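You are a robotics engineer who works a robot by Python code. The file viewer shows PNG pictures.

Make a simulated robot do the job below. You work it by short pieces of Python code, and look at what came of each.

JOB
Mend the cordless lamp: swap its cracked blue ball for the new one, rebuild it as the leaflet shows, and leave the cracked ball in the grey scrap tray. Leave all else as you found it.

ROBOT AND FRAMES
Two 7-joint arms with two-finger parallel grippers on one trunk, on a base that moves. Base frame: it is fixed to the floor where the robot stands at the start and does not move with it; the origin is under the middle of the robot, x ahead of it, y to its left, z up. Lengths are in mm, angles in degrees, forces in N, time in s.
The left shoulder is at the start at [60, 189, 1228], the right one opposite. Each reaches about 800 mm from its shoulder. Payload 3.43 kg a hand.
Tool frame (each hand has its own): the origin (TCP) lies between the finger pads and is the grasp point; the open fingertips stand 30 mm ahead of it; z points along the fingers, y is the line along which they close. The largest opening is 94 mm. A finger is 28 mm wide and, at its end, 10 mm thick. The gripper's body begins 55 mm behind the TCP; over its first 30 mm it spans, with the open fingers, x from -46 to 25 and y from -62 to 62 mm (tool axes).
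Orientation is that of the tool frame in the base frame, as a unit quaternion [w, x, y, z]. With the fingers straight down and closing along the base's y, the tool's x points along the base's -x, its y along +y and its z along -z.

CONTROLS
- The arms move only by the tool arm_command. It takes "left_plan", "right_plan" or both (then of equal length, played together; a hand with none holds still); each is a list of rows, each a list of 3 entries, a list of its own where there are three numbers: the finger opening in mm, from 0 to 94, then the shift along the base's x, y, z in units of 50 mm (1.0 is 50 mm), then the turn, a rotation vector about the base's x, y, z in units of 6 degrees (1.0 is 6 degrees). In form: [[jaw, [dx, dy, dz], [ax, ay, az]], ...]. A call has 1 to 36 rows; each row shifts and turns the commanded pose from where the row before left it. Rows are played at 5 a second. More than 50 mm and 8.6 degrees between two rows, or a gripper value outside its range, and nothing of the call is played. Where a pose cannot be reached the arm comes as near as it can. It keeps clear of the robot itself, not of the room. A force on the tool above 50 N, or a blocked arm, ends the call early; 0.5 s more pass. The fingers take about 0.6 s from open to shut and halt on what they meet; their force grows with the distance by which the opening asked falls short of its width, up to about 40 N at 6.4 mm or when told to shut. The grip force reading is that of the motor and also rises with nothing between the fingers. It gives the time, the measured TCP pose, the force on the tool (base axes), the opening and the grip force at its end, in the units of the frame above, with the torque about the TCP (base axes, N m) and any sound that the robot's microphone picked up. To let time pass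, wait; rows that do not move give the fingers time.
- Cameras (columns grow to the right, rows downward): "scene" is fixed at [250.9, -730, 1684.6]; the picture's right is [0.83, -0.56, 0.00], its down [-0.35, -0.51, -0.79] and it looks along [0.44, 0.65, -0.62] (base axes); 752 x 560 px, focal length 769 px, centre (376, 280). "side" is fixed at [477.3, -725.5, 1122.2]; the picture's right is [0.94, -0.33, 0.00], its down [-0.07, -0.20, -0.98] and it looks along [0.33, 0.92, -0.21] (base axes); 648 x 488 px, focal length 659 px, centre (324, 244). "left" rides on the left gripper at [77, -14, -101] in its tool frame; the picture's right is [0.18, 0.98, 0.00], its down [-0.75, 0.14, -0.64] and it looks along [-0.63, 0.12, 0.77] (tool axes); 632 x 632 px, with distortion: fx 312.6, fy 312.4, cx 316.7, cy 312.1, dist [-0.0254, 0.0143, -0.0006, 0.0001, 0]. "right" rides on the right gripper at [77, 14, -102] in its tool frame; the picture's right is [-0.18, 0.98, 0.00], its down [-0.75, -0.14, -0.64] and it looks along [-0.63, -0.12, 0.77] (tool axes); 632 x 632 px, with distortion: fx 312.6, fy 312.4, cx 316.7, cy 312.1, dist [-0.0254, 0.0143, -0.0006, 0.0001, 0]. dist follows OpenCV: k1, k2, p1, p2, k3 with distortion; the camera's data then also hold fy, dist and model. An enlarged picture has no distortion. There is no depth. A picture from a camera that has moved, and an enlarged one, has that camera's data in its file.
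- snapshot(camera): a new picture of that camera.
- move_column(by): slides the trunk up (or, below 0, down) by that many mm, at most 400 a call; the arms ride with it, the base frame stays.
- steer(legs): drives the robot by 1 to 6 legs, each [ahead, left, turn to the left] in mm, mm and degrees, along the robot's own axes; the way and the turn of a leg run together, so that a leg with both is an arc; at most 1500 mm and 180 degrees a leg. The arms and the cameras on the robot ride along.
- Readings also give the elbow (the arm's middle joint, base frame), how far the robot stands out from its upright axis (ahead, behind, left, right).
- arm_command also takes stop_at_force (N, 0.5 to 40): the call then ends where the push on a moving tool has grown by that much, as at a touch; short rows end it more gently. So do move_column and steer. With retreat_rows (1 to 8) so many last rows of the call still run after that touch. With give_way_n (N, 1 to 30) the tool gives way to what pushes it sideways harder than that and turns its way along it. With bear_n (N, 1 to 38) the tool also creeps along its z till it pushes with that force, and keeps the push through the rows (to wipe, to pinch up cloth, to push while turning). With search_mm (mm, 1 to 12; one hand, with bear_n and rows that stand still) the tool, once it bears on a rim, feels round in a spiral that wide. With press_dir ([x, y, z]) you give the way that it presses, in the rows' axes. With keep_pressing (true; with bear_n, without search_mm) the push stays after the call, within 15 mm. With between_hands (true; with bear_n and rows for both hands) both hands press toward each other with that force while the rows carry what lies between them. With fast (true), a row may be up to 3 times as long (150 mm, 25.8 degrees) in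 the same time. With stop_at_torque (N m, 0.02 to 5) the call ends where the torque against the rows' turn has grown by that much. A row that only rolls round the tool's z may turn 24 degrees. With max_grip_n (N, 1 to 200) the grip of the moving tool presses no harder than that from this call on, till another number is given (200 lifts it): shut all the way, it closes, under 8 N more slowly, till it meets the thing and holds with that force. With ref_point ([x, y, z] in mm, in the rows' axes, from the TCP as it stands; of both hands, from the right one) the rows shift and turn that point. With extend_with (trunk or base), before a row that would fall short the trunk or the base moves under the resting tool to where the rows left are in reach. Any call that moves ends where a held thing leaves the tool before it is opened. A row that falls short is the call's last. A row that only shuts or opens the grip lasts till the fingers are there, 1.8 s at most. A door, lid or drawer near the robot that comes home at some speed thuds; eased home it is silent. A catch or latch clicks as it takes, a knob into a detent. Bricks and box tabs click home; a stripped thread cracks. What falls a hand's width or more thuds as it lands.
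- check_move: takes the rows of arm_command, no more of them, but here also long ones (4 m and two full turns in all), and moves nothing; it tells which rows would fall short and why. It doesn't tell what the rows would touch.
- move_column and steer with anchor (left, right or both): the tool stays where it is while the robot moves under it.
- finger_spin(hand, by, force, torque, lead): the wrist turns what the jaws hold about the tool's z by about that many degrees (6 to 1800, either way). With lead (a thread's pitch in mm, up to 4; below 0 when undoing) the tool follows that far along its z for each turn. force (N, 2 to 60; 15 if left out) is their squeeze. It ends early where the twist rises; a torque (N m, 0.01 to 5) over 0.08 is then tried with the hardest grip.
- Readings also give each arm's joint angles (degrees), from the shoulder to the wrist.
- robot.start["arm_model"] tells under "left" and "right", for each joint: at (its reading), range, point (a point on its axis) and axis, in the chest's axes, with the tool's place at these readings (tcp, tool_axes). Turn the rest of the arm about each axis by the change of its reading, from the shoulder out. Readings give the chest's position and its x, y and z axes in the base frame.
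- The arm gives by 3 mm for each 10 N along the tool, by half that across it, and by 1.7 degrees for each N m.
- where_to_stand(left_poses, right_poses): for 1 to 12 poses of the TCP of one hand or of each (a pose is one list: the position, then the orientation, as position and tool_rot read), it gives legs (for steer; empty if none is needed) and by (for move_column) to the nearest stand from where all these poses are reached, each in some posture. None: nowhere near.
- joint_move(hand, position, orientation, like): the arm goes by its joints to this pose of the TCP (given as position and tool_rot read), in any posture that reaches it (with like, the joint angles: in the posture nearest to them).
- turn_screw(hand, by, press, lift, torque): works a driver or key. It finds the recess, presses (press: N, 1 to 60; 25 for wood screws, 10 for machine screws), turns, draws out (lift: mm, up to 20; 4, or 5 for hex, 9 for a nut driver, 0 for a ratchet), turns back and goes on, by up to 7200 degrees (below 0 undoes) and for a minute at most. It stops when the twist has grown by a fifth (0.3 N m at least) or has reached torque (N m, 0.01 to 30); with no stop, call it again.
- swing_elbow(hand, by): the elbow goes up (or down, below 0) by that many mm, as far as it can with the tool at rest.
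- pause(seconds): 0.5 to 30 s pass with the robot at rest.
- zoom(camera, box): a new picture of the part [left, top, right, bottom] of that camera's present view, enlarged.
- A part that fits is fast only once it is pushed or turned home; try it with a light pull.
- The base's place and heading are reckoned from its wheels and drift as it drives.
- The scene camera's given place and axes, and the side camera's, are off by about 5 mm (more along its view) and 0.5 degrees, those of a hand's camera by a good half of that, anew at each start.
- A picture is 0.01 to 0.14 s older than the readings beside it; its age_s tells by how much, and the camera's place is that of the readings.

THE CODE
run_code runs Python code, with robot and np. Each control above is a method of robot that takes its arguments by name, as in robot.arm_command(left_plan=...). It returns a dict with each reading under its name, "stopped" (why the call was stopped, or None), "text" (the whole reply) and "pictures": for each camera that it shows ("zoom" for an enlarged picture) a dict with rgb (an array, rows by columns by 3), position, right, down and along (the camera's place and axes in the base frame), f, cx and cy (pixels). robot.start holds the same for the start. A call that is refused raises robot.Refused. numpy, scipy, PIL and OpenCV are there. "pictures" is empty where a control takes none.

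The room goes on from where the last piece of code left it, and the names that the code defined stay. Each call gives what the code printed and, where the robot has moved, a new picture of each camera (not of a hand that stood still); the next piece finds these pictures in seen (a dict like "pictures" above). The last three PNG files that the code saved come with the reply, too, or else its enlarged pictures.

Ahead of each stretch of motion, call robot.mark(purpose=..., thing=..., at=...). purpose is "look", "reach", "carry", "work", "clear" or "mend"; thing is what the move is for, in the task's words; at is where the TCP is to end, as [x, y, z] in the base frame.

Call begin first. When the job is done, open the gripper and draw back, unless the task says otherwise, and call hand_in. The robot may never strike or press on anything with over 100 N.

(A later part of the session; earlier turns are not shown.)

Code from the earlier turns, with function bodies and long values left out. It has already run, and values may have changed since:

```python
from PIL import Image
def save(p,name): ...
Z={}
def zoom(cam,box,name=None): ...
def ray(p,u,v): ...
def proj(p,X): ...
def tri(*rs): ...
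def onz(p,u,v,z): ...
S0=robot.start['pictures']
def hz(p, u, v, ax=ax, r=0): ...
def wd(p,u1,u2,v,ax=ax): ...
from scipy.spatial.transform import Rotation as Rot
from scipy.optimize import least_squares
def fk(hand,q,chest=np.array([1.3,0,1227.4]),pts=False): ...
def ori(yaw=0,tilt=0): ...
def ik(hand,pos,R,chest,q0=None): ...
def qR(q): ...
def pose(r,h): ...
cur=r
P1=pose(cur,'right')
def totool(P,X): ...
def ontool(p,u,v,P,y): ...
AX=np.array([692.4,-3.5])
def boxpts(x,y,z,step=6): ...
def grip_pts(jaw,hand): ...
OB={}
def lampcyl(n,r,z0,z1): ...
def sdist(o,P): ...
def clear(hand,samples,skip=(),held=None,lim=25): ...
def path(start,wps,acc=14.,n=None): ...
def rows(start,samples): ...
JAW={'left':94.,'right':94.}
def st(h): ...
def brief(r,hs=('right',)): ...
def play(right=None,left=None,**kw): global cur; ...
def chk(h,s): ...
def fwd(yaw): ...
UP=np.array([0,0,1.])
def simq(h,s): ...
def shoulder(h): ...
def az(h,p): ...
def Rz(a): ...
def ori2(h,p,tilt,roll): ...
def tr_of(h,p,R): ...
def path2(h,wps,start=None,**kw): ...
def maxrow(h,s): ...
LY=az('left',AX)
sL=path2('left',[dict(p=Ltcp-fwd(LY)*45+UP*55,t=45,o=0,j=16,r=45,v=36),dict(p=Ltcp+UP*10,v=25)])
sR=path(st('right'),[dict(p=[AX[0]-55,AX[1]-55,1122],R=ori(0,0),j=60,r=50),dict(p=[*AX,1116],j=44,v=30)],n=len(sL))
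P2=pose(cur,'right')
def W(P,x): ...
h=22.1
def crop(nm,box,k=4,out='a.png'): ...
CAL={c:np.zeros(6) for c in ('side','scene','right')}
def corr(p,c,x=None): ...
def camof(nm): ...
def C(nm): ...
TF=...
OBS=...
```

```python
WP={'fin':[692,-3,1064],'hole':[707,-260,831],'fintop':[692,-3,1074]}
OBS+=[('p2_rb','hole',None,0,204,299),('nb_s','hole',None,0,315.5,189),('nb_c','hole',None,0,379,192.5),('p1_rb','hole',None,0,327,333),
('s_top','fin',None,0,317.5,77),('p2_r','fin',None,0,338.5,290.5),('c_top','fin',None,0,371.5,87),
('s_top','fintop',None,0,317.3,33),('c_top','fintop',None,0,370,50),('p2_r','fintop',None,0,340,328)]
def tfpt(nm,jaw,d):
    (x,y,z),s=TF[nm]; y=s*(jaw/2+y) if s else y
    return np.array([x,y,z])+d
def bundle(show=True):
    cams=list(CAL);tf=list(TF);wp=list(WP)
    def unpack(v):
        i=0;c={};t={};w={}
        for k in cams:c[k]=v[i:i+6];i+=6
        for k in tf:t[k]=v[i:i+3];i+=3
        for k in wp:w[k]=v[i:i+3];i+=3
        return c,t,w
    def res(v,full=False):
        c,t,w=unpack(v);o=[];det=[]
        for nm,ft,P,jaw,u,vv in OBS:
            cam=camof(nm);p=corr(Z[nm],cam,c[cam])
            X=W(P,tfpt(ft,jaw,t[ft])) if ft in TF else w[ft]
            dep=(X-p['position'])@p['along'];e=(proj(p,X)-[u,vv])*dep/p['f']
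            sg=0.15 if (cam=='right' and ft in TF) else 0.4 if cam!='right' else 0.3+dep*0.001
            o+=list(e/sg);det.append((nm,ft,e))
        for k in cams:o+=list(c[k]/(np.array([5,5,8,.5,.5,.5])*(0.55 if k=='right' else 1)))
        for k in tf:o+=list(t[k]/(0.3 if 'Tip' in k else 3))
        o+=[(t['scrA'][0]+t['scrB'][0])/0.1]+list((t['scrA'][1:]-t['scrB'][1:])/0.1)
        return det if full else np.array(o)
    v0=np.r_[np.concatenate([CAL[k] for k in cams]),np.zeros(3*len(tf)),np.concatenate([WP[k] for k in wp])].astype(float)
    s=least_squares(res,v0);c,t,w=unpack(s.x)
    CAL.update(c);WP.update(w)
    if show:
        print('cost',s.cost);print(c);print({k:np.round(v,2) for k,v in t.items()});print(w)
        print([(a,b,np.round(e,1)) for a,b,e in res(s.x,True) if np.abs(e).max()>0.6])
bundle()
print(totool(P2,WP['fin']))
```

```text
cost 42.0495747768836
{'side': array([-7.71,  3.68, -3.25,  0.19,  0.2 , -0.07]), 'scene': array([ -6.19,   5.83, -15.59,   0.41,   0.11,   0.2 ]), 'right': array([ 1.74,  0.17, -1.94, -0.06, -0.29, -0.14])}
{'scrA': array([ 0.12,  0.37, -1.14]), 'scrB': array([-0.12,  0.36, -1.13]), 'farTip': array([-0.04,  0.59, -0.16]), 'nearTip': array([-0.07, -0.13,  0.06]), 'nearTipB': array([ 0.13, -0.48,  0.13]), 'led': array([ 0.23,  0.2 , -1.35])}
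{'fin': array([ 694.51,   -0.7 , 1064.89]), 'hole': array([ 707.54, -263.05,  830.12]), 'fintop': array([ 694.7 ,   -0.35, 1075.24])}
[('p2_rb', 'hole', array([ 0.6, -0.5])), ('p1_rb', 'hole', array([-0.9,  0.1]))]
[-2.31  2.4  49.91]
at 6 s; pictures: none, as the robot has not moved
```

```python
for nm in ('p2_s2','p2_c2'):
    p=C(nm); a=proj(p,W(P2,(14,h+10,12)));b=proj(p,W(P2,(-14,-h-10,12)))
    print(nm,a,b,(a[0]+b[0])/2,'fin',proj(p,np.r_[WP['fin'][:2],1058]))
    im=Z[nm]['rgb'].astype(float).mean(2)
    for u,v in (a,b):
        u=int(u);v=int(v);g=np.abs(np.diff(Z[nm]['rgb'][v-3:v+4,u-12:u+13].astype(float).mean(0),axis=0)).sum(1);print('  edge',u-12+np.argmax(g)+1,np.round(g))
print(proj(C('p2_r'),W(P2,(0,0,49.9))),proj(C('p2_r'),WP['fin']))
```

```text
p2_s2 [182.72 130.25] [426.35 136.36] 304.53342717410294 fin [309.76 371.53]
  edge 181 [  9.  14.   3.   6.   6.   9.  11.   6.   2.   8. 273.  67.  18.  14.   6.   5.  11.  19.   2.   1.   0.  11.  12.   2.]
  edge 422 [  2.   5.   0.  12.   4.  36.  19. 195.  20.   6.   1.   3.   6.  22.   2.   2.   4.   3.   2.   3.   2.   3.   3.   2.]
p2_c2 [202.99 157.28] [523.57 271.86] 363.28243367101857 fin [370.08 402.94]
  edge 203 [ 5.  1.  4.  5.  5.  6.  5.  1.  8.  2.  6. 24. 84.  6. 11.  3.  3.  2.  7.  4.  3.  5. 14. 13.]
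  edge 521 [ 2.  3.  2.  1.  2.  3.  4. 14. 73. 81. 16. 11.  1.  2.  1.  1.  1.  2.  1.  1.  1.  0.  1.  1.]
[318.13 281.69] [337.13 292.93]
at 6 s; pictures: none, as the robot has not moved
```

```python
def setax(a):
    global AX
    for k,o in list(OB.items()):
        if o[0]=='cyl' and np.allclose(o[1:3],AX): OB[k]=('cyl',a[0],a[1],*o[3:])
    AX=np.array(a,float)
setax([695.0,-0.6])
Lc=np.r_[AX,803]-fwd(LY)*55; Ltcp=Lc-fwd(LY)*11.3+UP*31.1
robot.mark(purpose='reach',thing='lamp finial (left hand to steady the foot)',at=[*AX,1084.5])
sR=path(st('right'),[dict(p=[*AX,1084.5],R=ori(0,0),j=40,v=12)])
sL=path(st('left'),[dict(p=Ltcp+UP*4,v=8)],n=len(sR))
play(right=sR,left=sL)
robot.mark(purpose='work',thing='hold the lamp foot down',at=list(Ltcp))
cur=robot.arm_command(left_plan=[[16,[0,0,0],[0,0,0]]]*4,bear_n=14,press_dir=[0,0,-1],keep_pressing=True); brief(cur,('left','right'))
P3=pose(cur,'right')
zoom('side',[245,95,353,176],'p3_s')
zoom('side',[200,300,360,420],'p3_s2')
zoom('right',[230,200,400,370],'p3_r')
```

```text
right p [ 694.7   -0.1 1086. ] yaw -0.1 tilt 0.4 roll 0.3 F [0.3, 0.3, -0.2] T [0.0, -0.04, 0.02] w 40.0 gf 0.0 q [-23.7, 24.8, 20.5, 88.6, 0.4, 45.9, 24.0]
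left p [638.6  30.9 840.1] yaw -28.2 tilt 45.1 roll 0.0 F [0.4, -1.3, -0.1] T [-0.01, -0.02, 0.0] w 15.9 gf 0.2 q [-27.4, 47.9, 57.2, 89.3, -1.1, -59.5, -0.5]
t 7.2 stopped None chest [248.8, 13.6, 1223.8] ["left joints allow a turn about the tool's z of: [170.0, -170.0]", "right joints allow a turn about the tool's z of: [140.0, -190.0]"]
left p [638.2  31.4 829.6] yaw -28.3 tilt 45.6 roll -0.0 F [-0.7, -0.5, 15.0] T [-0.07, -0.12, -0.02] w 16.4 gf 0.3 q [-27.3, 50.5, 57.2, 86.9, -1.2, -60.2, -0.5]
right p [ 693.8    0.5 1086.9] yaw -0.1 tilt 0.4 roll 0.3 F [-0.3, -0.1, -0.5] T [0.01, -0.01, 0.02] w 40.0 gf 0.2 q [-23.6, 24.9, 20.5, 88.6, 0.4, 45.9, 23.9]
t 8.2 stopped None chest [246.3, 14.4, 1224.8] ["left joints allow a turn about the tool's z of: [170.0, -170.0]"]
at 8 s; pictures: scene, right, left, side, p3_s.png, p3_s2.png, p3_r.png
```

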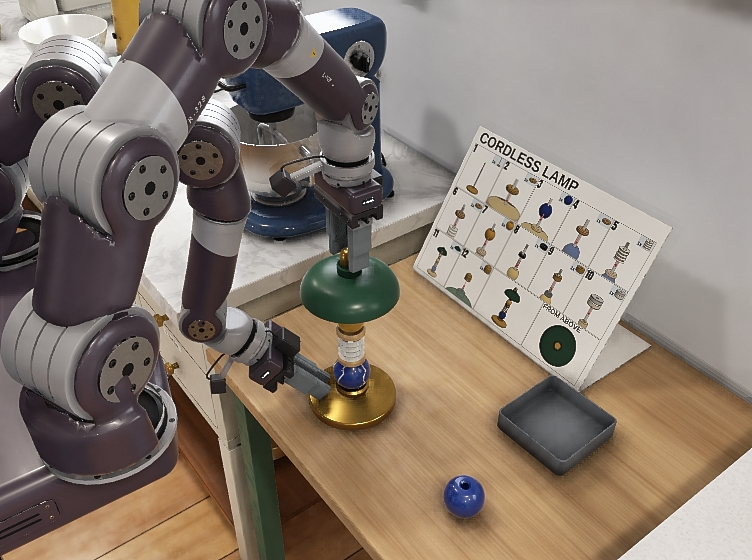

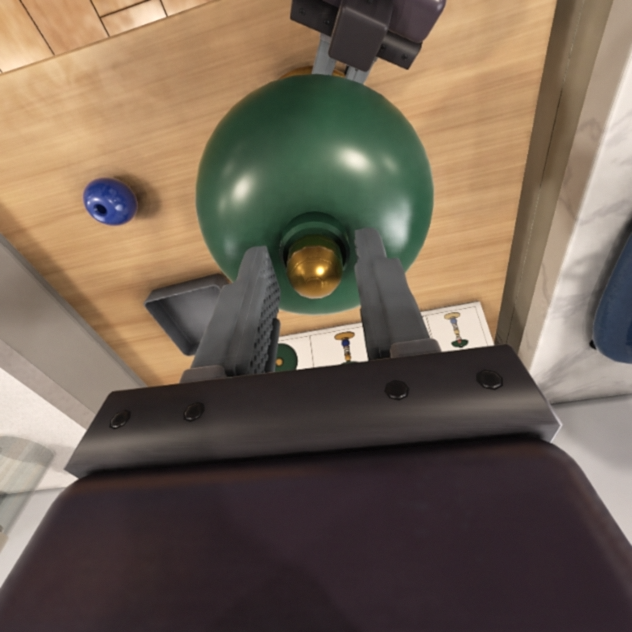

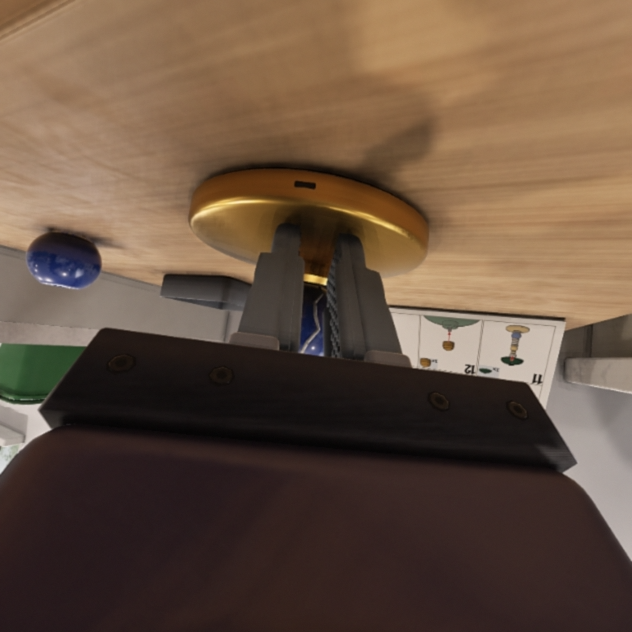

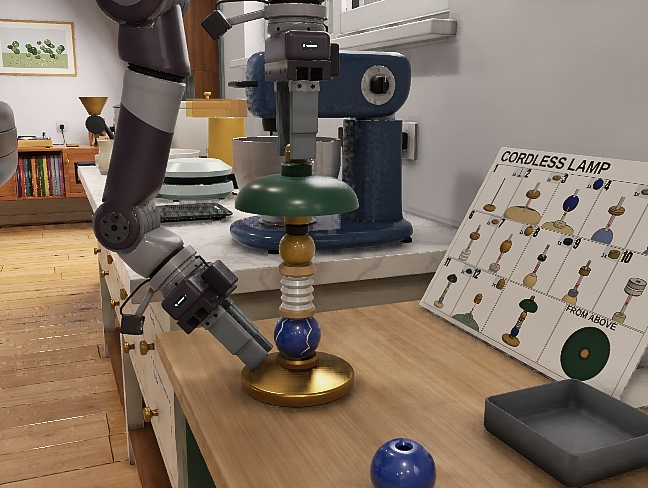

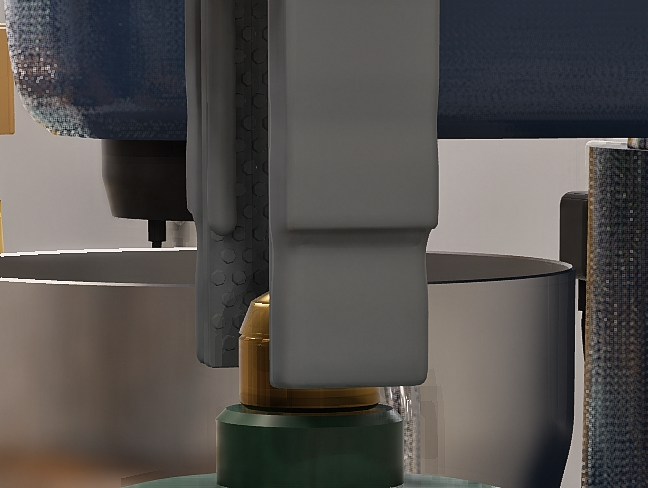

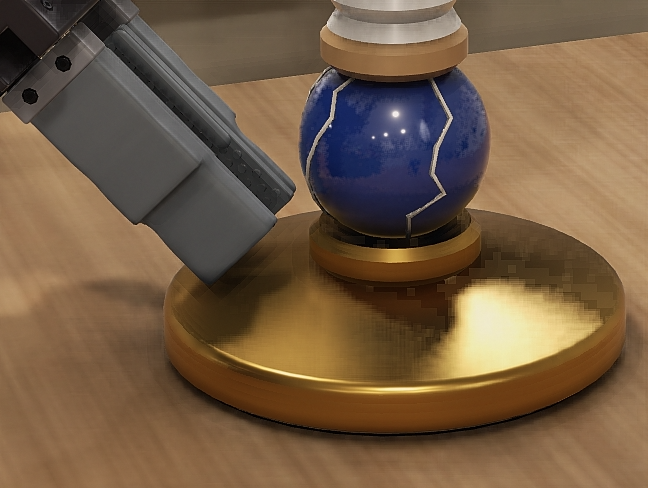

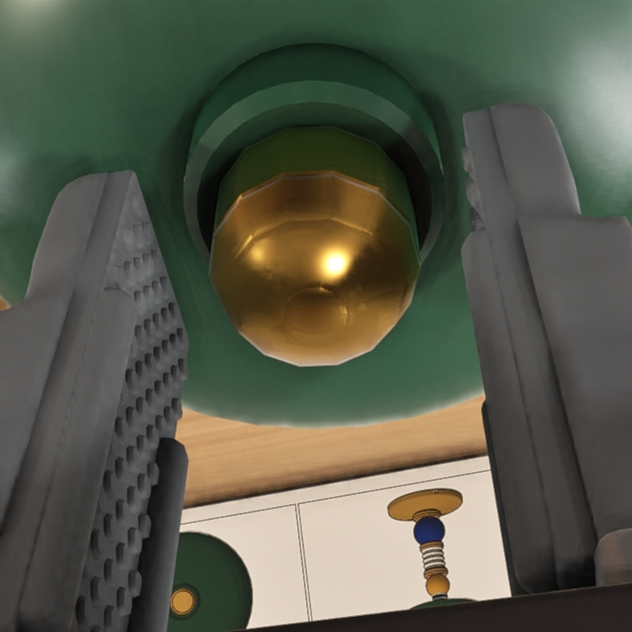

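```python
def edge(nm,u,v,w=10):
    u=int(round(u));v=int(round(v));g=np.abs(np.diff(Z[nm]['rgb'][v-3:v+4,u-w:u+w+1].astype(float).mean(0),axis=0)).sum(1);k=np.argmax(g)
    a=max(0,k-1);b=k+2; return u-w+0.5+float((np.arange(len(g))[a:b]*g[a:b]).sum()/g[a:b].sum())
p=C('p3_s');h=20
a=proj(p,W(P3,(14,h+10,12)));b=proj(p,W(P3,(-14,-h-10,12)));print(a,b,edge('p3_s',*a),edge('p3_s',*b),proj(p,W(P3,(0,0,25))),proj(p,np.r_[AX,1060]))
X=onz(C('p3_r'),314.5,268,1065);print(X,totool(P3,X))
print(totool(P3,np.r_[AX,1060]), W(P3,(0,0,25)))
```

```text
[190.23 273.52] [423.85 290.8 ] 194.5077519379845 427.535175879397 [303.71 350.58] [311.97 360.9 ]
[ 694.43   -0.77 1065.  ] [-0.68 -1.4  21.89]
[-1.26 -1.26 26.89] [ 693.75    0.65 1061.9 ]
at 8 s; pictures: none, as the robot has not moved
```

```python
robot.mark(purpose='work',thing='unscrew the finial',at=[694,-0.7,1088])
cur=robot.arm_command(right_plan=[[34,[-0.002,-0.014,-0.022],[0,0,0]],[30,[-0.002,-0.012,-0.02],[0,0,0]]]); brief(cur)
cur=robot.finger_spin(hand='right',by=-720,force=20,torque=0.6,lead=-1.25); brief(cur,('right','left'))
zoom('side',[245,95,353,176],'p4_s')
zoom('right',[230,200,400,370],'p4_r')
```

```text
right p [ 694.2   -1.2 1084.4] yaw -0.1 tilt 0.4 roll 0.3 F [1.2, -0.2, -0.3] T [0.0, 0.01, 0.01] w 30.0 gf 0.1 q [-23.4, 25.1, 20.6, 88.6, 0.4, 45.6, 23.7]
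t 9.1 stopped None chest [246.7, 14.3, 1224.4] ["right joints allow a turn about the tool's z of: [140.0, -190.0]"]
right p [ 695.1    0.2 1087.5] yaw 0.5 tilt 0.4 roll 0.3 F [0.1, -0.1, -0.8] T [0.02, 0.02, -0.04] w 40.0 gf 0.1 q [-23.6, 23.1, 23.9, 86.3, 0.4, 46.3, 23.3]
left p [638.4  30.9 830.8] yaw -28.1 tilt 45.6 roll 0.0 F [-1.6, 0.2, 14.0] T [-0.15, -0.11, 0.0] w 15.6 gf 0.1 q [-27.2, 50.4, 57.2, 87.0, -1.4, -60.2, -0.4]
t 65.8 stopped None chest [246.7, 14.3, 1224.4] ['fingers rolled: -720.0', 'strokes: 6']
at 66 s; pictures: scene, side, p4_s.png, p4_r.png
```

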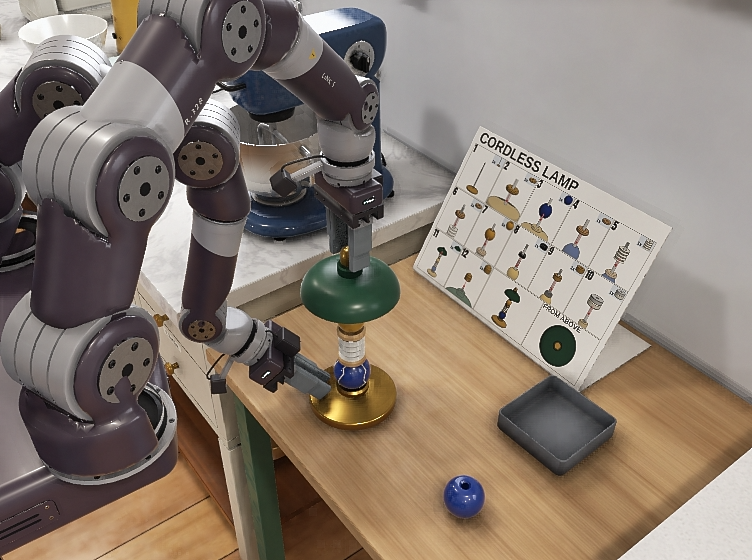

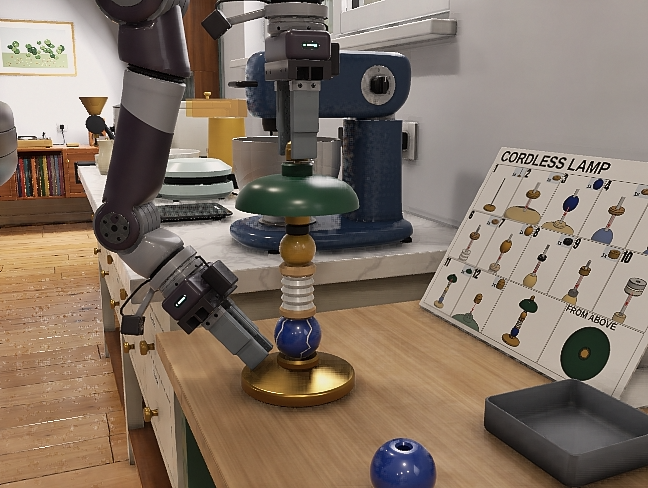

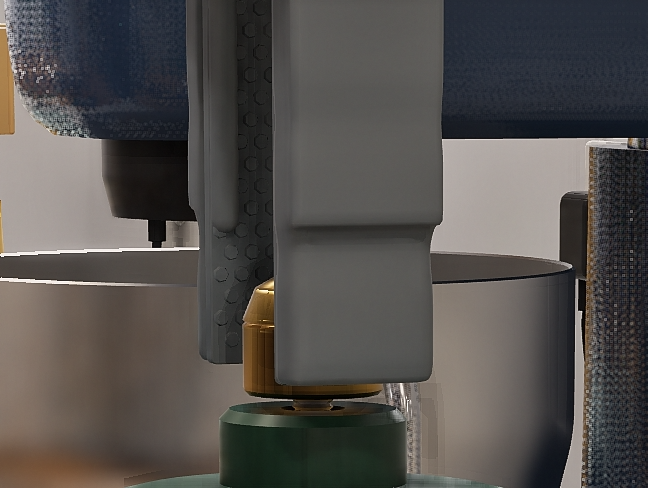

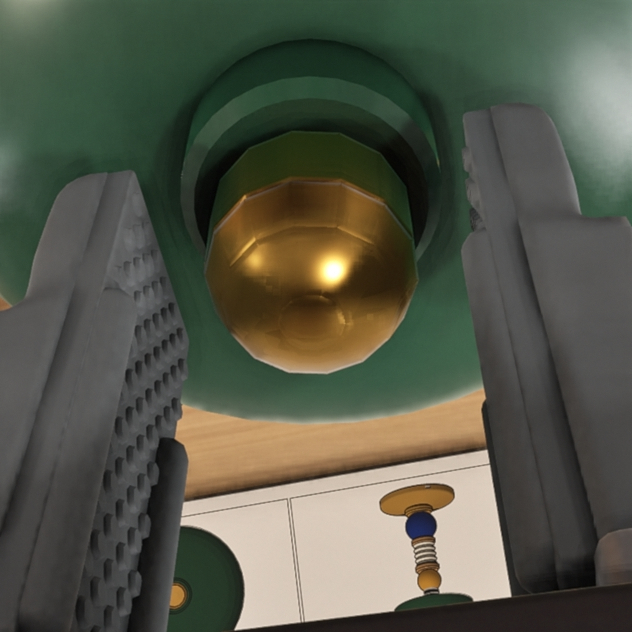

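```python
cur=robot.finger_spin(hand='right',by=-1800,force=15,lead=-1.25); brief(cur,('right','left'))
zoom('side',[245,95,353,176],'p5_s')
zoom('right',[230,200,400,370],'p5_r')
```

```text
right p [ 695.6   -0.2 1090.7] yaw 170.9 tilt 0.4 roll -0.2 F [-0.7, 0.8, 0.9] T [-0.01, -0.01, 0.05] w 41.1 gf 0.0 q [-23.5, 22.7, 24.8, 84.7, 0.5, 48.0, -147.1]
left p [638.6  30.9 830.7] yaw -28.1 tilt 45.6 roll 0.0 F [-0.6, 0.4, 14.1] T [-0.1, -0.11, -0.02] w 15.7 gf 0.1 q [-27.2, 50.4, 57.2, 87.0, -1.4, -60.2, -0.4]
t 132.5 stopped None chest [246.8, 14.3, 1224.4] ['fingers rolled: -890.0', 'strokes: 6']
at 133 s; pictures: scene, right, side, p5_s.png, p5_r.png
```

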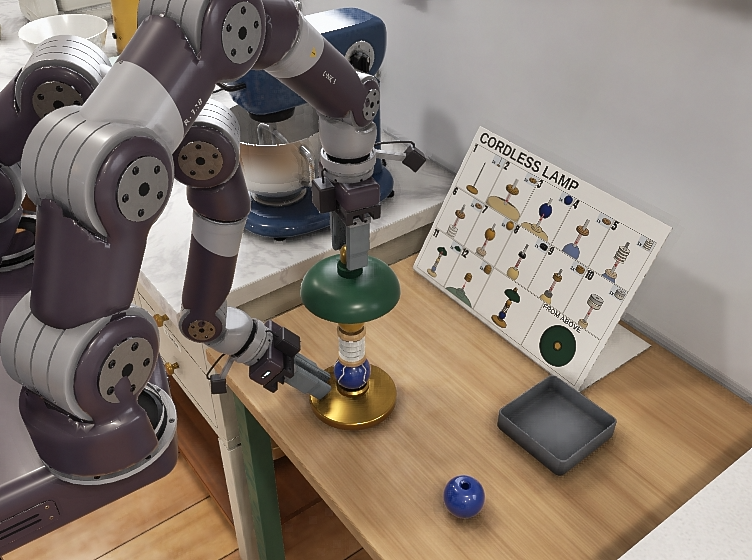

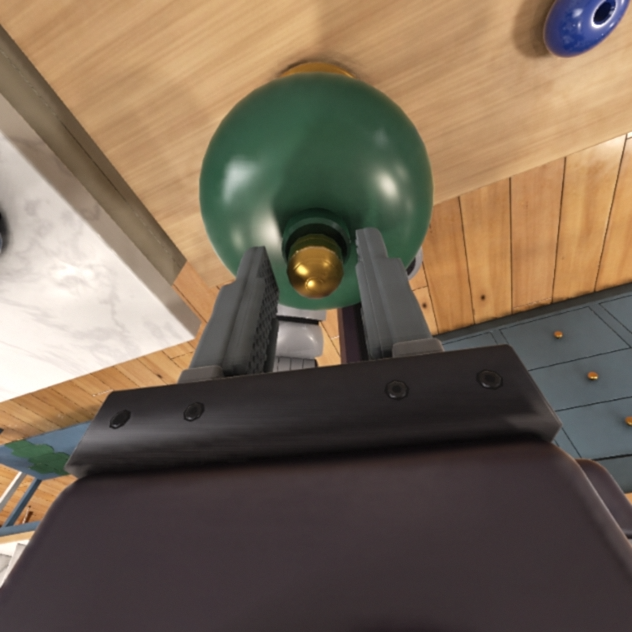

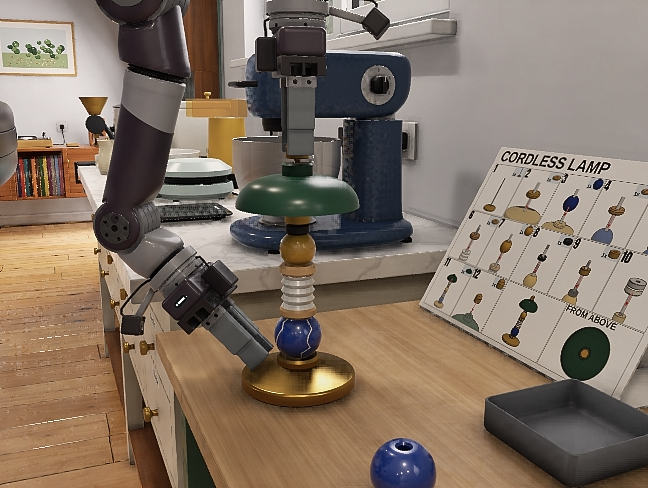

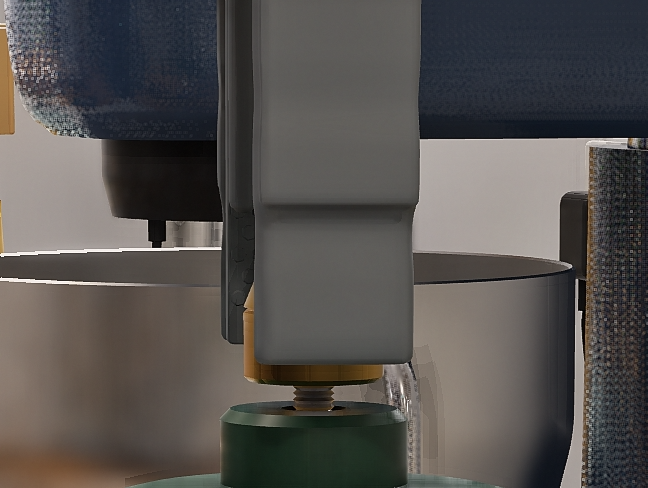

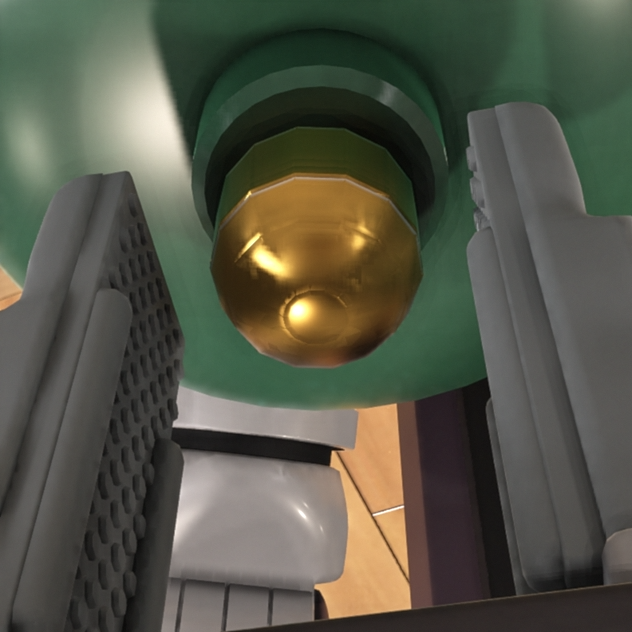

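```python
print(cur['text'])
for nm in ('p2_s2','p4_s','p5_s'):
    col=Z[nm]['rgb'][365:425,258:268].astype(float).mean(1) if nm!='p5_s' else Z[nm]['rgb'][365:425,258:268].astype(float).mean(1)
    print(nm,[int(c[0]) for c in col])
zoom('side',[275,145,323,181],'a')
```

```text
time_s: 132.5
left_position: [638.6, 30.9, 830.7]
left_tool_rot: [0.376, 0.224, 0.894, -0.094]
left_wrist_force: [-0.6, 0.4, 14.1]
left_mean force: [-1.05, 0.58, 14.49]
left_still pressing with: 14
left_wrist_torque: [-0.1, -0.11, -0.02]
left_grip_width: 15.7
left_finger_force: 0.1
left_joint angles: [-27.2, 50.4, 57.2, 87.0, -1.4, -60.2, -0.4]
left_elbow: [539.8, 86.3, 1244.5]
right_position: [695.6, -0.2, 1090.7]
right_tool_rot: [-0.002, 0.997, -0.079, -0.003]
right_wrist_force: [-0.7, 0.8, 0.9]
right_mean force: [-0.17, 0.04, -0.24]
right_wrist_torque: [-0.01, -0.01, 0.05]
right_grip_width: 41.1
right_finger_force: 0.0
right_joint angles: [-23.5, 22.7, 24.8, 84.7, 0.5, 48.0, -147.1]
right_elbow: [492.3, -92.8, 1453.8]
trunk travel left (down, up): [-796.0, 194.0]
robot x, y, heading: [249.4, 12.0, 0.5]
stands out: [551.0, 250.0, 277.0, 275.0]
chest position: [246.8, 14.3, 1224.4]
chest axes: [[1.0, 0.0098, -0.0004], [-0.0098, 1.0, 0.0], [0.0004, 0.0, 1.0]]
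fingers rolled: -890.0
strokes: 6
p2_s2 [54, 54, 54, 54, 54, 54, 54, 54, 54, 54, 54, 54, 54, 54, 54, 54, 54, 54, 54, 53, 54, 54, 54, 53, 53, 51, 50, 49, 49, 48, 46, 43, 42, 40, 40, 40, 40, 38, 36, 35, 35, 27, 12, 11, 11, 12, 34, 37, 28, 66, 127, 115, 114, 115, 116, 116, 116, 117, 116, 115]
p4_s [63, 63, 65, 67, 67, 66, 67, 67, 67, 67, 67, 67, 67, 66, 66, 66, 66, 66, 66, 66, 68, 72, 71, 72, 69, 65, 64, 64, 27, 16, 13, 8, 58, 149, 137, 137, 147, 39, 36, 38, 39, 42, 38, 45, 46, 55, 55, 54, 51, 84, 111, 105, 107, 108, 110, 111, 112, 113, 114, 115]
p5_s [63, 67, 67, 67, 66, 64, 66, 68, 69, 67, 67, 67, 67, 64, 63, 50, 46, 44, 41, 137, 132, 130, 130, 129, 129, 129, 129, 129, 129, 130, 130, 130, 130, 130, 130, 130, 135, 76, 72, 72, 68, 65, 57, 61, 60, 62, 62, 59, 54, 82, 101, 98, 99, 101, 103, 105, 106, 107, 108, 109]
at 133 s; pictures: a.png
```

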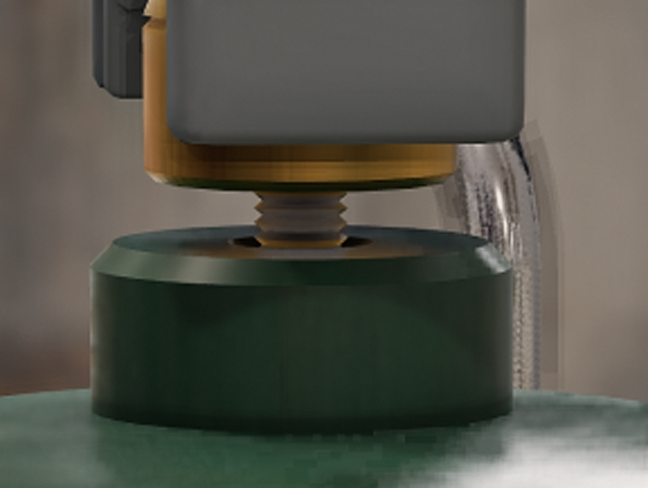

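```python
cur=robot.arm_command(right_plan=[[0,[0,0,-0.02],[0,0,0]],[0,[0,0,0],[0,0,0]]],max_grip_n=15); JAW['right']=0; brief(cur)
cur=robot.arm_command(right_plan=[[0,[0,0,0.03],[0,0,0]]]*3+[[0,[0,0,0.08],[0,0,0]]]*2,stop_at_force=4); brief(cur)
zoom('side',[245,95,353,176],'p6_s')
```

```text
right p [ 695.6   -0.4 1090.6] yaw 170.8 tilt 0.6 roll -0.1 F [0.0, -1.2, 1.4] T [0.0, -0.03, -0.01] w 26.3 gf 12.3 q [-23.6, 23.0, 24.8, 84.6, 0.5, 48.1, -147.0]
t 134.6 stopped None chest [246.7, 14.1, 1224.4] ["right joints allow a turn about the tool's z of: [320.0, -20.0]"]
right p [ 695.8    0.2 1103.1] yaw 170.8 tilt 0.5 roll -0.3 F [-0.1, 0.3, -0.7] T [0.01, 0.0, 0.01] w 26.3 gf 11.5 q [-23.7, 21.7, 24.0, 84.7, 0.4, 49.7, -146.9]
t 136.2 stopped None chest [246.8, 14.3, 1224.4] ["right joints allow a turn about the tool's z of: [320.0, -20.0]"]
at 136 s; pictures: scene, right, side, p6_s.png
```

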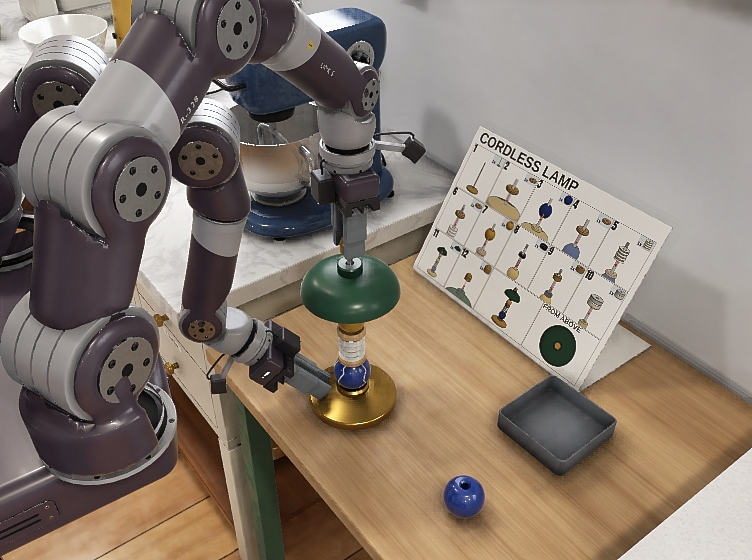

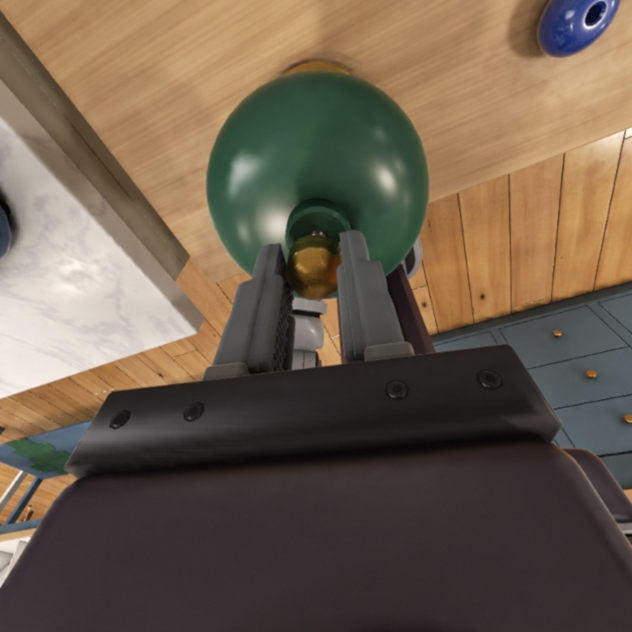

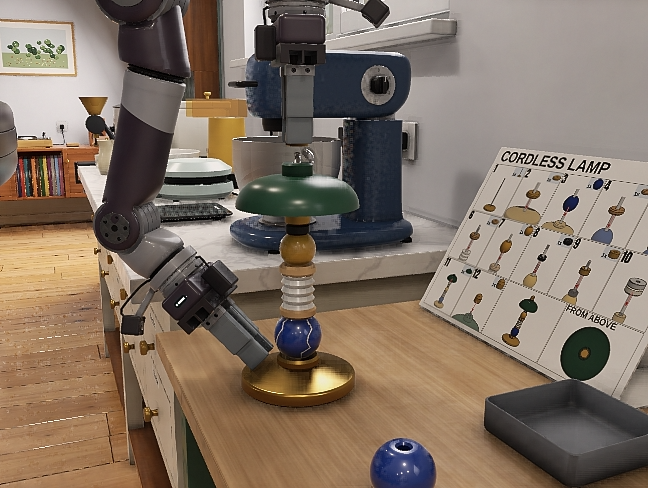

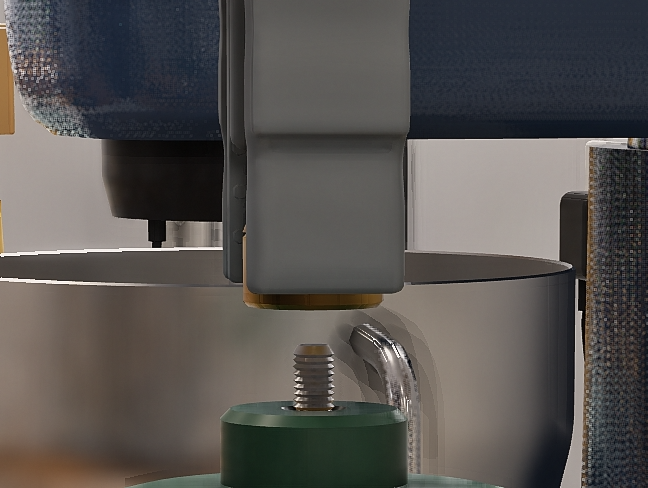

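```python
P6=pose(cur,'right')
zoom('scene',[325,240,375,278],'p6_c')
SL={'finial':(790,-265),'shade':(855,-70),'module':(780,-360),'nut':(765,-150),'black':(705,-125),'amber':(690,-365),'disc2':(640,-188),'rib':(615,-335),'disc1':(625,-105)}
del OB['finial']; lampcyl('rod',4,800,1065); OB['newball']=('cyl',707.5,-263,28.3,780,831); TZ=780.5; OB['table']=('box',545,1200,-460,228,740,TZ)
def cylpts(r,z0,z1,n=16):
    a=np.linspace(0,2*np.pi,n,endpoint=False); return np.array([[r*np.cos(t),r*np.sin(t),z] for t in a for z in np.linspace(z0,z1,3)])
def yawpath(h,wps,**kw):
    """top-down moves; wps carry yaw 'y' (unwrapped)"""
    p0,R0,j0=st(h); y0=np.degrees(np.arctan2(-R0[0,1],R0[1,1])); y=y0; Wp=[]
    for w in wps:
        y=w.get('y',y); w=dict(w); w['R']=Rz(y-y0); Wp.append(w)
    S=path((p0,np.eye(3),j0),Wp,**kw)
    return [(p,R@ori(y0,0),j) for p,R,j in S]
x,y=SL['finial']
s=yawpath('right',[dict(p=[700,-8,1115],r=12),dict(p=[x-5,y+70,1090],y=115,r=90),dict(p=[x,y,900],y=70,r=70),dict(p=[x,y,823],y=62,v=32)])
print(len(s),maxrow('right',s),clear('right',[(p,R,27) for p,R,j in s],held=cylpts(13.3,11,33.3)));print(robot.check_move(right_plan=rows(st('right'),s))['text'])
```

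```text
20 (np.float64(40.2), np.float64(7.3)) {('table', 'h'): (9.2, 19), ('rod', 'h'): (11.4, 0), ('table', 'f'): (12.5, 19), ('tray', 'f'): (14.6, 19), ('rod', 'f'): (15.1, 0), ('newball', 'f'): (20.7, 19), ('hub', 'h'): (24.2, 0)}
every row is in reach
at 136 s; pictures: scene, side, p6_c.png
```

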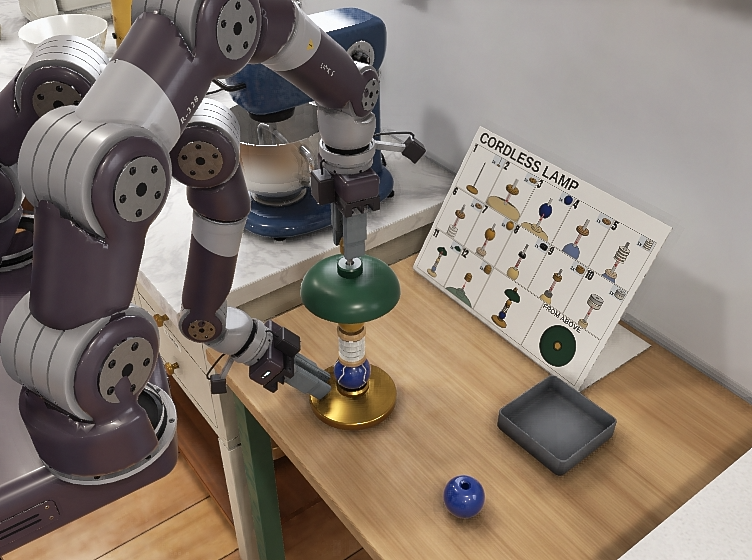

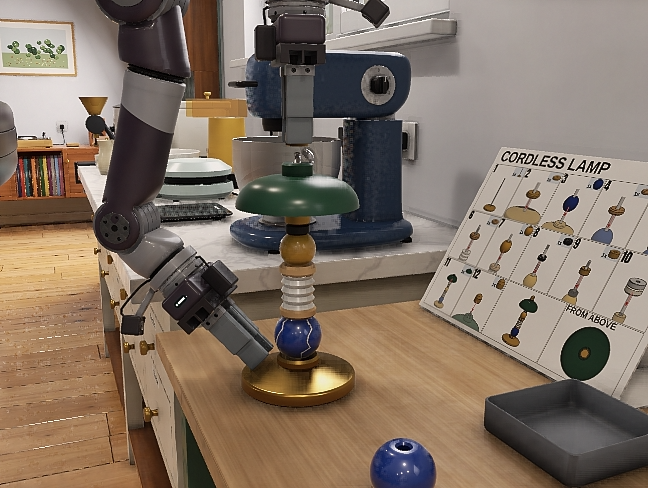

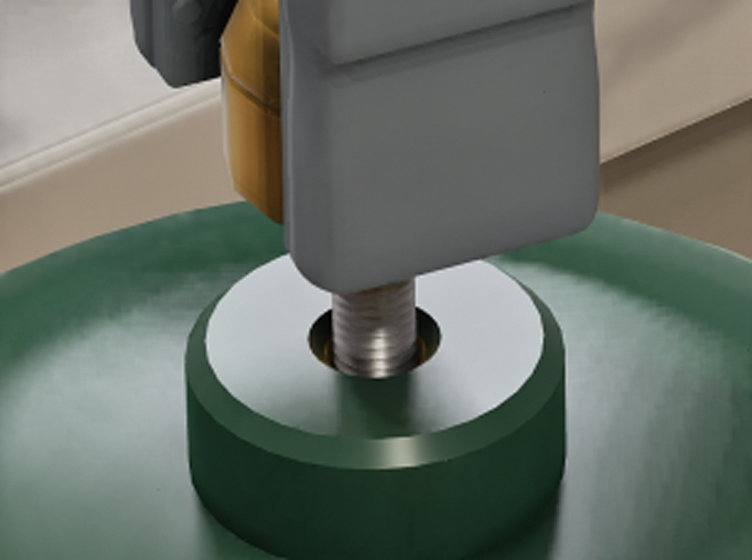

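```python
def down(d,step=1.5,f=2.5,h='right',j=None):
    global cur
    j=JAW[h] if j is None else j; n=int(np.ceil(d/step))
    cur=robot.arm_command(**{h+'_plan':[[j,[0,0,-d/n/50],[0,0,0]]]*n},stop_at_force=f); brief(cur,(h,)); return cur
robot.mark(purpose='carry',thing='finial',at=[x,y,814])
play(right=s)
down(15,2.0)
P7=pose(cur,'right'); print(cur['text'][-400:])
zoom('scene',[470,400,600,497],'p7_c')
zoom('right',[230,200,400,370],'p7_r')
```

```text
right p [ 788.1 -265.7  822.4] yaw 62.0 tilt 0.5 roll 0.3 F [-0.4, -0.5, -1.5] T [0.03, -0.01, -0.03] w 26.3 gf 12.3 q [11.2, 71.2, 22.6, 51.2, -0.3, 35.3, -72.5]
t 141.4 stopped None chest [246.3, 12.4, 1223.1] ["right joints allow a turn about the tool's z of: [240.0, -100.0]"]
right p [ 790.3 -265.4  813.6] yaw 62.0 tilt 0.5 roll 0.3 F [-0.7, -0.2, -0.7] T [0.01, 0.04, 0.03] w 26.3 gf 11.6 q [11.1, 73.1, 22.2, 49.8, -0.3, 35.3, -72.4]
t 143.3 stopped stopped in row 7 (right hand): the force on the tool changed by as much as was asked; the commanded pose now lies on the row's line, as far along as the tool got chest [246.2, 12.4, 1223.1] ["right joints allow a turn about the tool's z of: [240.0, -100.0]", "stopped in row 7 (right hand): the force on the tool changed by as much as was asked; the commanded pose now lies on the row's line, as far along as the tool got"]
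l left (down, up): [-796.0, 194.0]
robot x, y, heading: [249.4, 12.0, 0.5]
stands out: [595.0, 250.0, 276.0, 371.0]
chest position: [246.2, 12.4, 1223.1]
chest axes: [[1.0, 0.0098, -0.0009], [-0.0098, 1.0, 0.0006], [0.0009, -0.0006, 1.0]]
stopped in row 7 (right hand): the force on the tool changed by as much as was asked; the commanded pose now lies on the row's line, as far along as the tool got
at 143 s; pictures: scene, right, side, p7_c.png, p7_r.png
```

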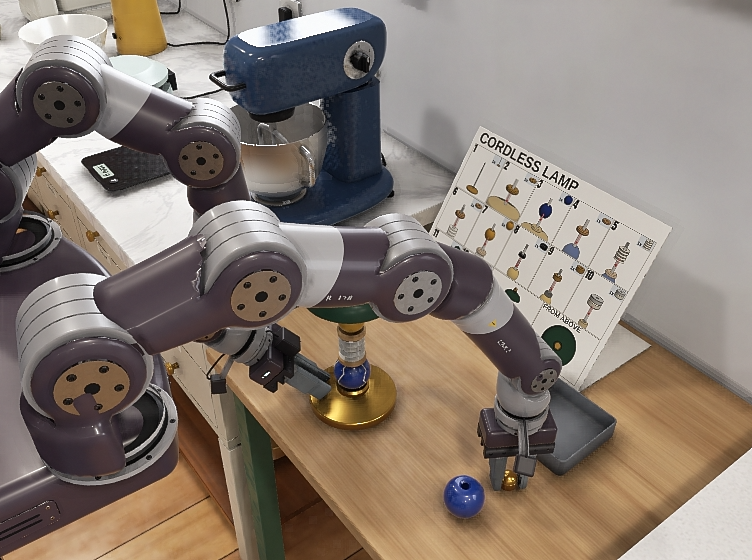

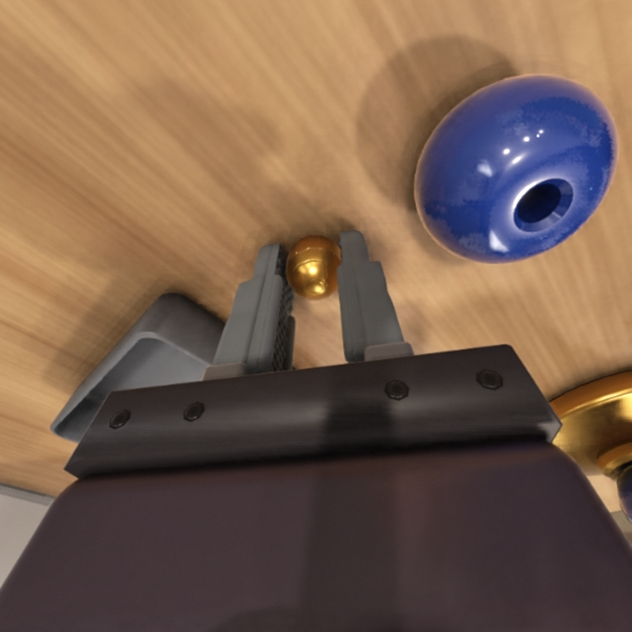

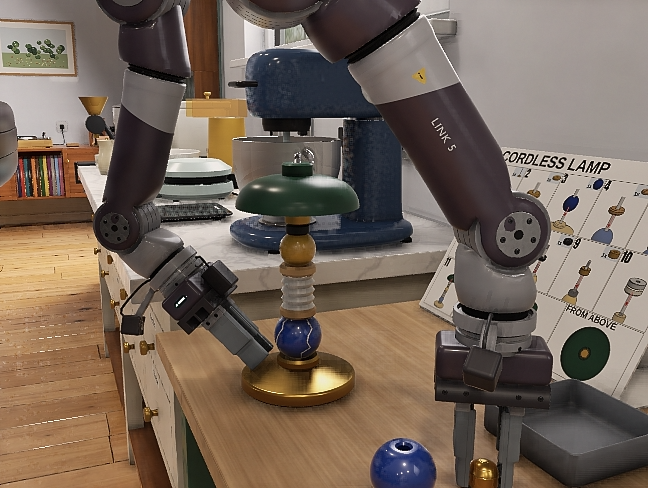

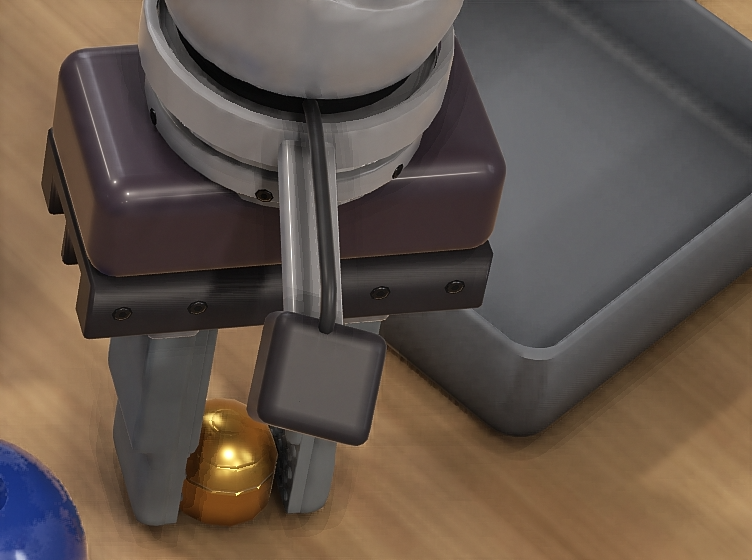

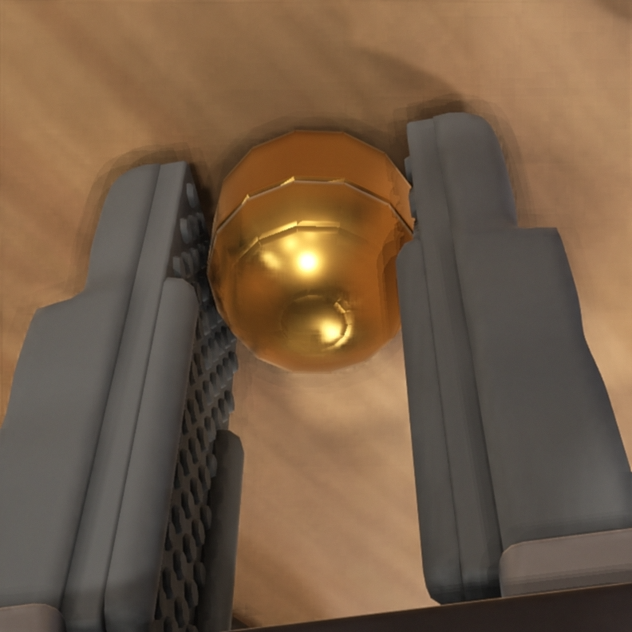

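```python
zoom('right',[400,60,632,292],'p7_rb')
PUT={'finial':P7}; OB['finial']=('cyl',790.3,-265.4,13.3,780,803); TZ=780.3
X=tri(ray(C('p6_s'),313.8,407),ray(C('p6_c'),374,340)); print('hub top',X)
print('rod top z',hz(C('p6_s'),313.8,345,ax=AX))
for tl in (0,8,12,16):
    for p in ([695,0,1145],[855,-70,849]):
        q,e,mg=ik('right',np.array(p,float),ori2('right',p,tl,0),np.array([246.5,14,1224]),q0=cur['right_joint angles']);print(tl,p,np.round(q),round(e,1),round(mg))
```

```text
hub top (array([ 694.97,   -1.54, 1051.27]), [0.12, 0.12])
rod top z 1063.0237149411512
0 [695, 0, 1145] [-24.  30.   1.  96.   0.  54.  -0.] 0.0 1
0 [855, -70, 849] [-11.  98. -12.  39.   0.  55.  -0.] 0.2 0
8 [695, 0, 1145] [-24.  24.   4. 102.   0.  42.  -0.] 0.0 13
8 [855, -70, 849] [-11.  82.   4.  49.   0.  36.  -0.] 0.0 19
12 [695, 0, 1145] [-24.  22.   5. 105.   0.  36.  -0.] 0.0 19
12 [855, -70, 849] [-11.  78.   8.  54.   0.  28.  -0.] 0.0 27
16 [695, 0, 1145] [-24.  19.   6. 108.   0.  30.  -0.] 0.0 25
16 [855, -70, 849] [-11.  75.  11.  57.   0.  21.  -0.] 0.0 34
at 143 s; pictures: p7_rb.png
```

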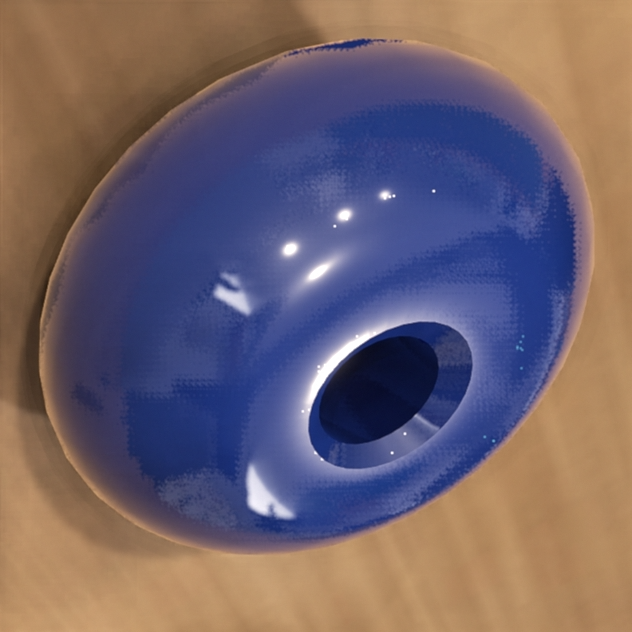

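```python
OBS+=[('p7_rb','hole',None,0,390.5,395)]
bundle()
setax([695.5,-0.9])
def gp(xy,z,off,h='right'):
    xy=np.array(xy,float); return np.r_[xy,z]-fwd(az(h,xy))*off
p0=st('right')[0]; G=gp(AX,1070.5,2)
JAW['right']=27
s=path2('right',[dict(p=p0+UP*150,j=44,r=70),dict(p=G+[35,-95,55],t=10,o=-10,j=52,r=60),dict(p=G+UP*45,o=0,r=25),dict(p=G,v=20)])
s=[(p,R,max(j,40)) for p,R,j in s]
s0=[(p0,st('right')[1],40.)]
print(len(s),maxrow('right',s),clear('right',s));print(robot.check_move(right_plan=rows(st('right'),s))['text'])
```

```text
cost 43.854957741663824
{'side': array([-7.28,  3.57, -4.13,  0.18,  0.19, -0.2 ]), 'scene': array([ -7.72,   6.02, -14.68,   0.44,   0.19,   0.09]), 'right': array([ 0.98, -0.15, -2.21, -0.2 , -0.  , -0.1 ])}
{'scrA': array([ 0.13,  0.7 , -1.17]), 'scrB': array([-0.13,  0.7 , -1.17]), 'farTip': array([-0.02,  0.66, -0.16]), 'nearTip': array([-0.1 , -0.12,  0.07]), 'nearTipB': array([ 0.06, -0.42,  0.12]), 'led': array([ 0.42,  0.42, -1.45])}
{'fin': array([ 694.58,   -0.56, 1064.99]), 'hole': array([ 709.12, -261.96,  829.18]), 'fintop': array([ 694.73,   -0.24, 1075.36])}
[('p1_c', 'farTip', array([-0.1,  0.6])), ('p2_rb', 'hole', array([ 0.8, -0.4])), ('p1_rb', 'hole', array([-0.7,  0. ]))]
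19 (np.float64(40.0), np.float64(5.1)) {('shade', 'f'): (4.5, 18), ('finial', 'f'): (6.6, 0), ('hub', 'f'): (8.0, 17), ('tray', 'f'): (8.5, 0), ('table', 'f'): (10.2, 0), ('newball', 'f'): (15.3, 0), ('rod', 'f'): (21.3, 15)}
every row is in reach
at 143 s; pictures: scene, side
```

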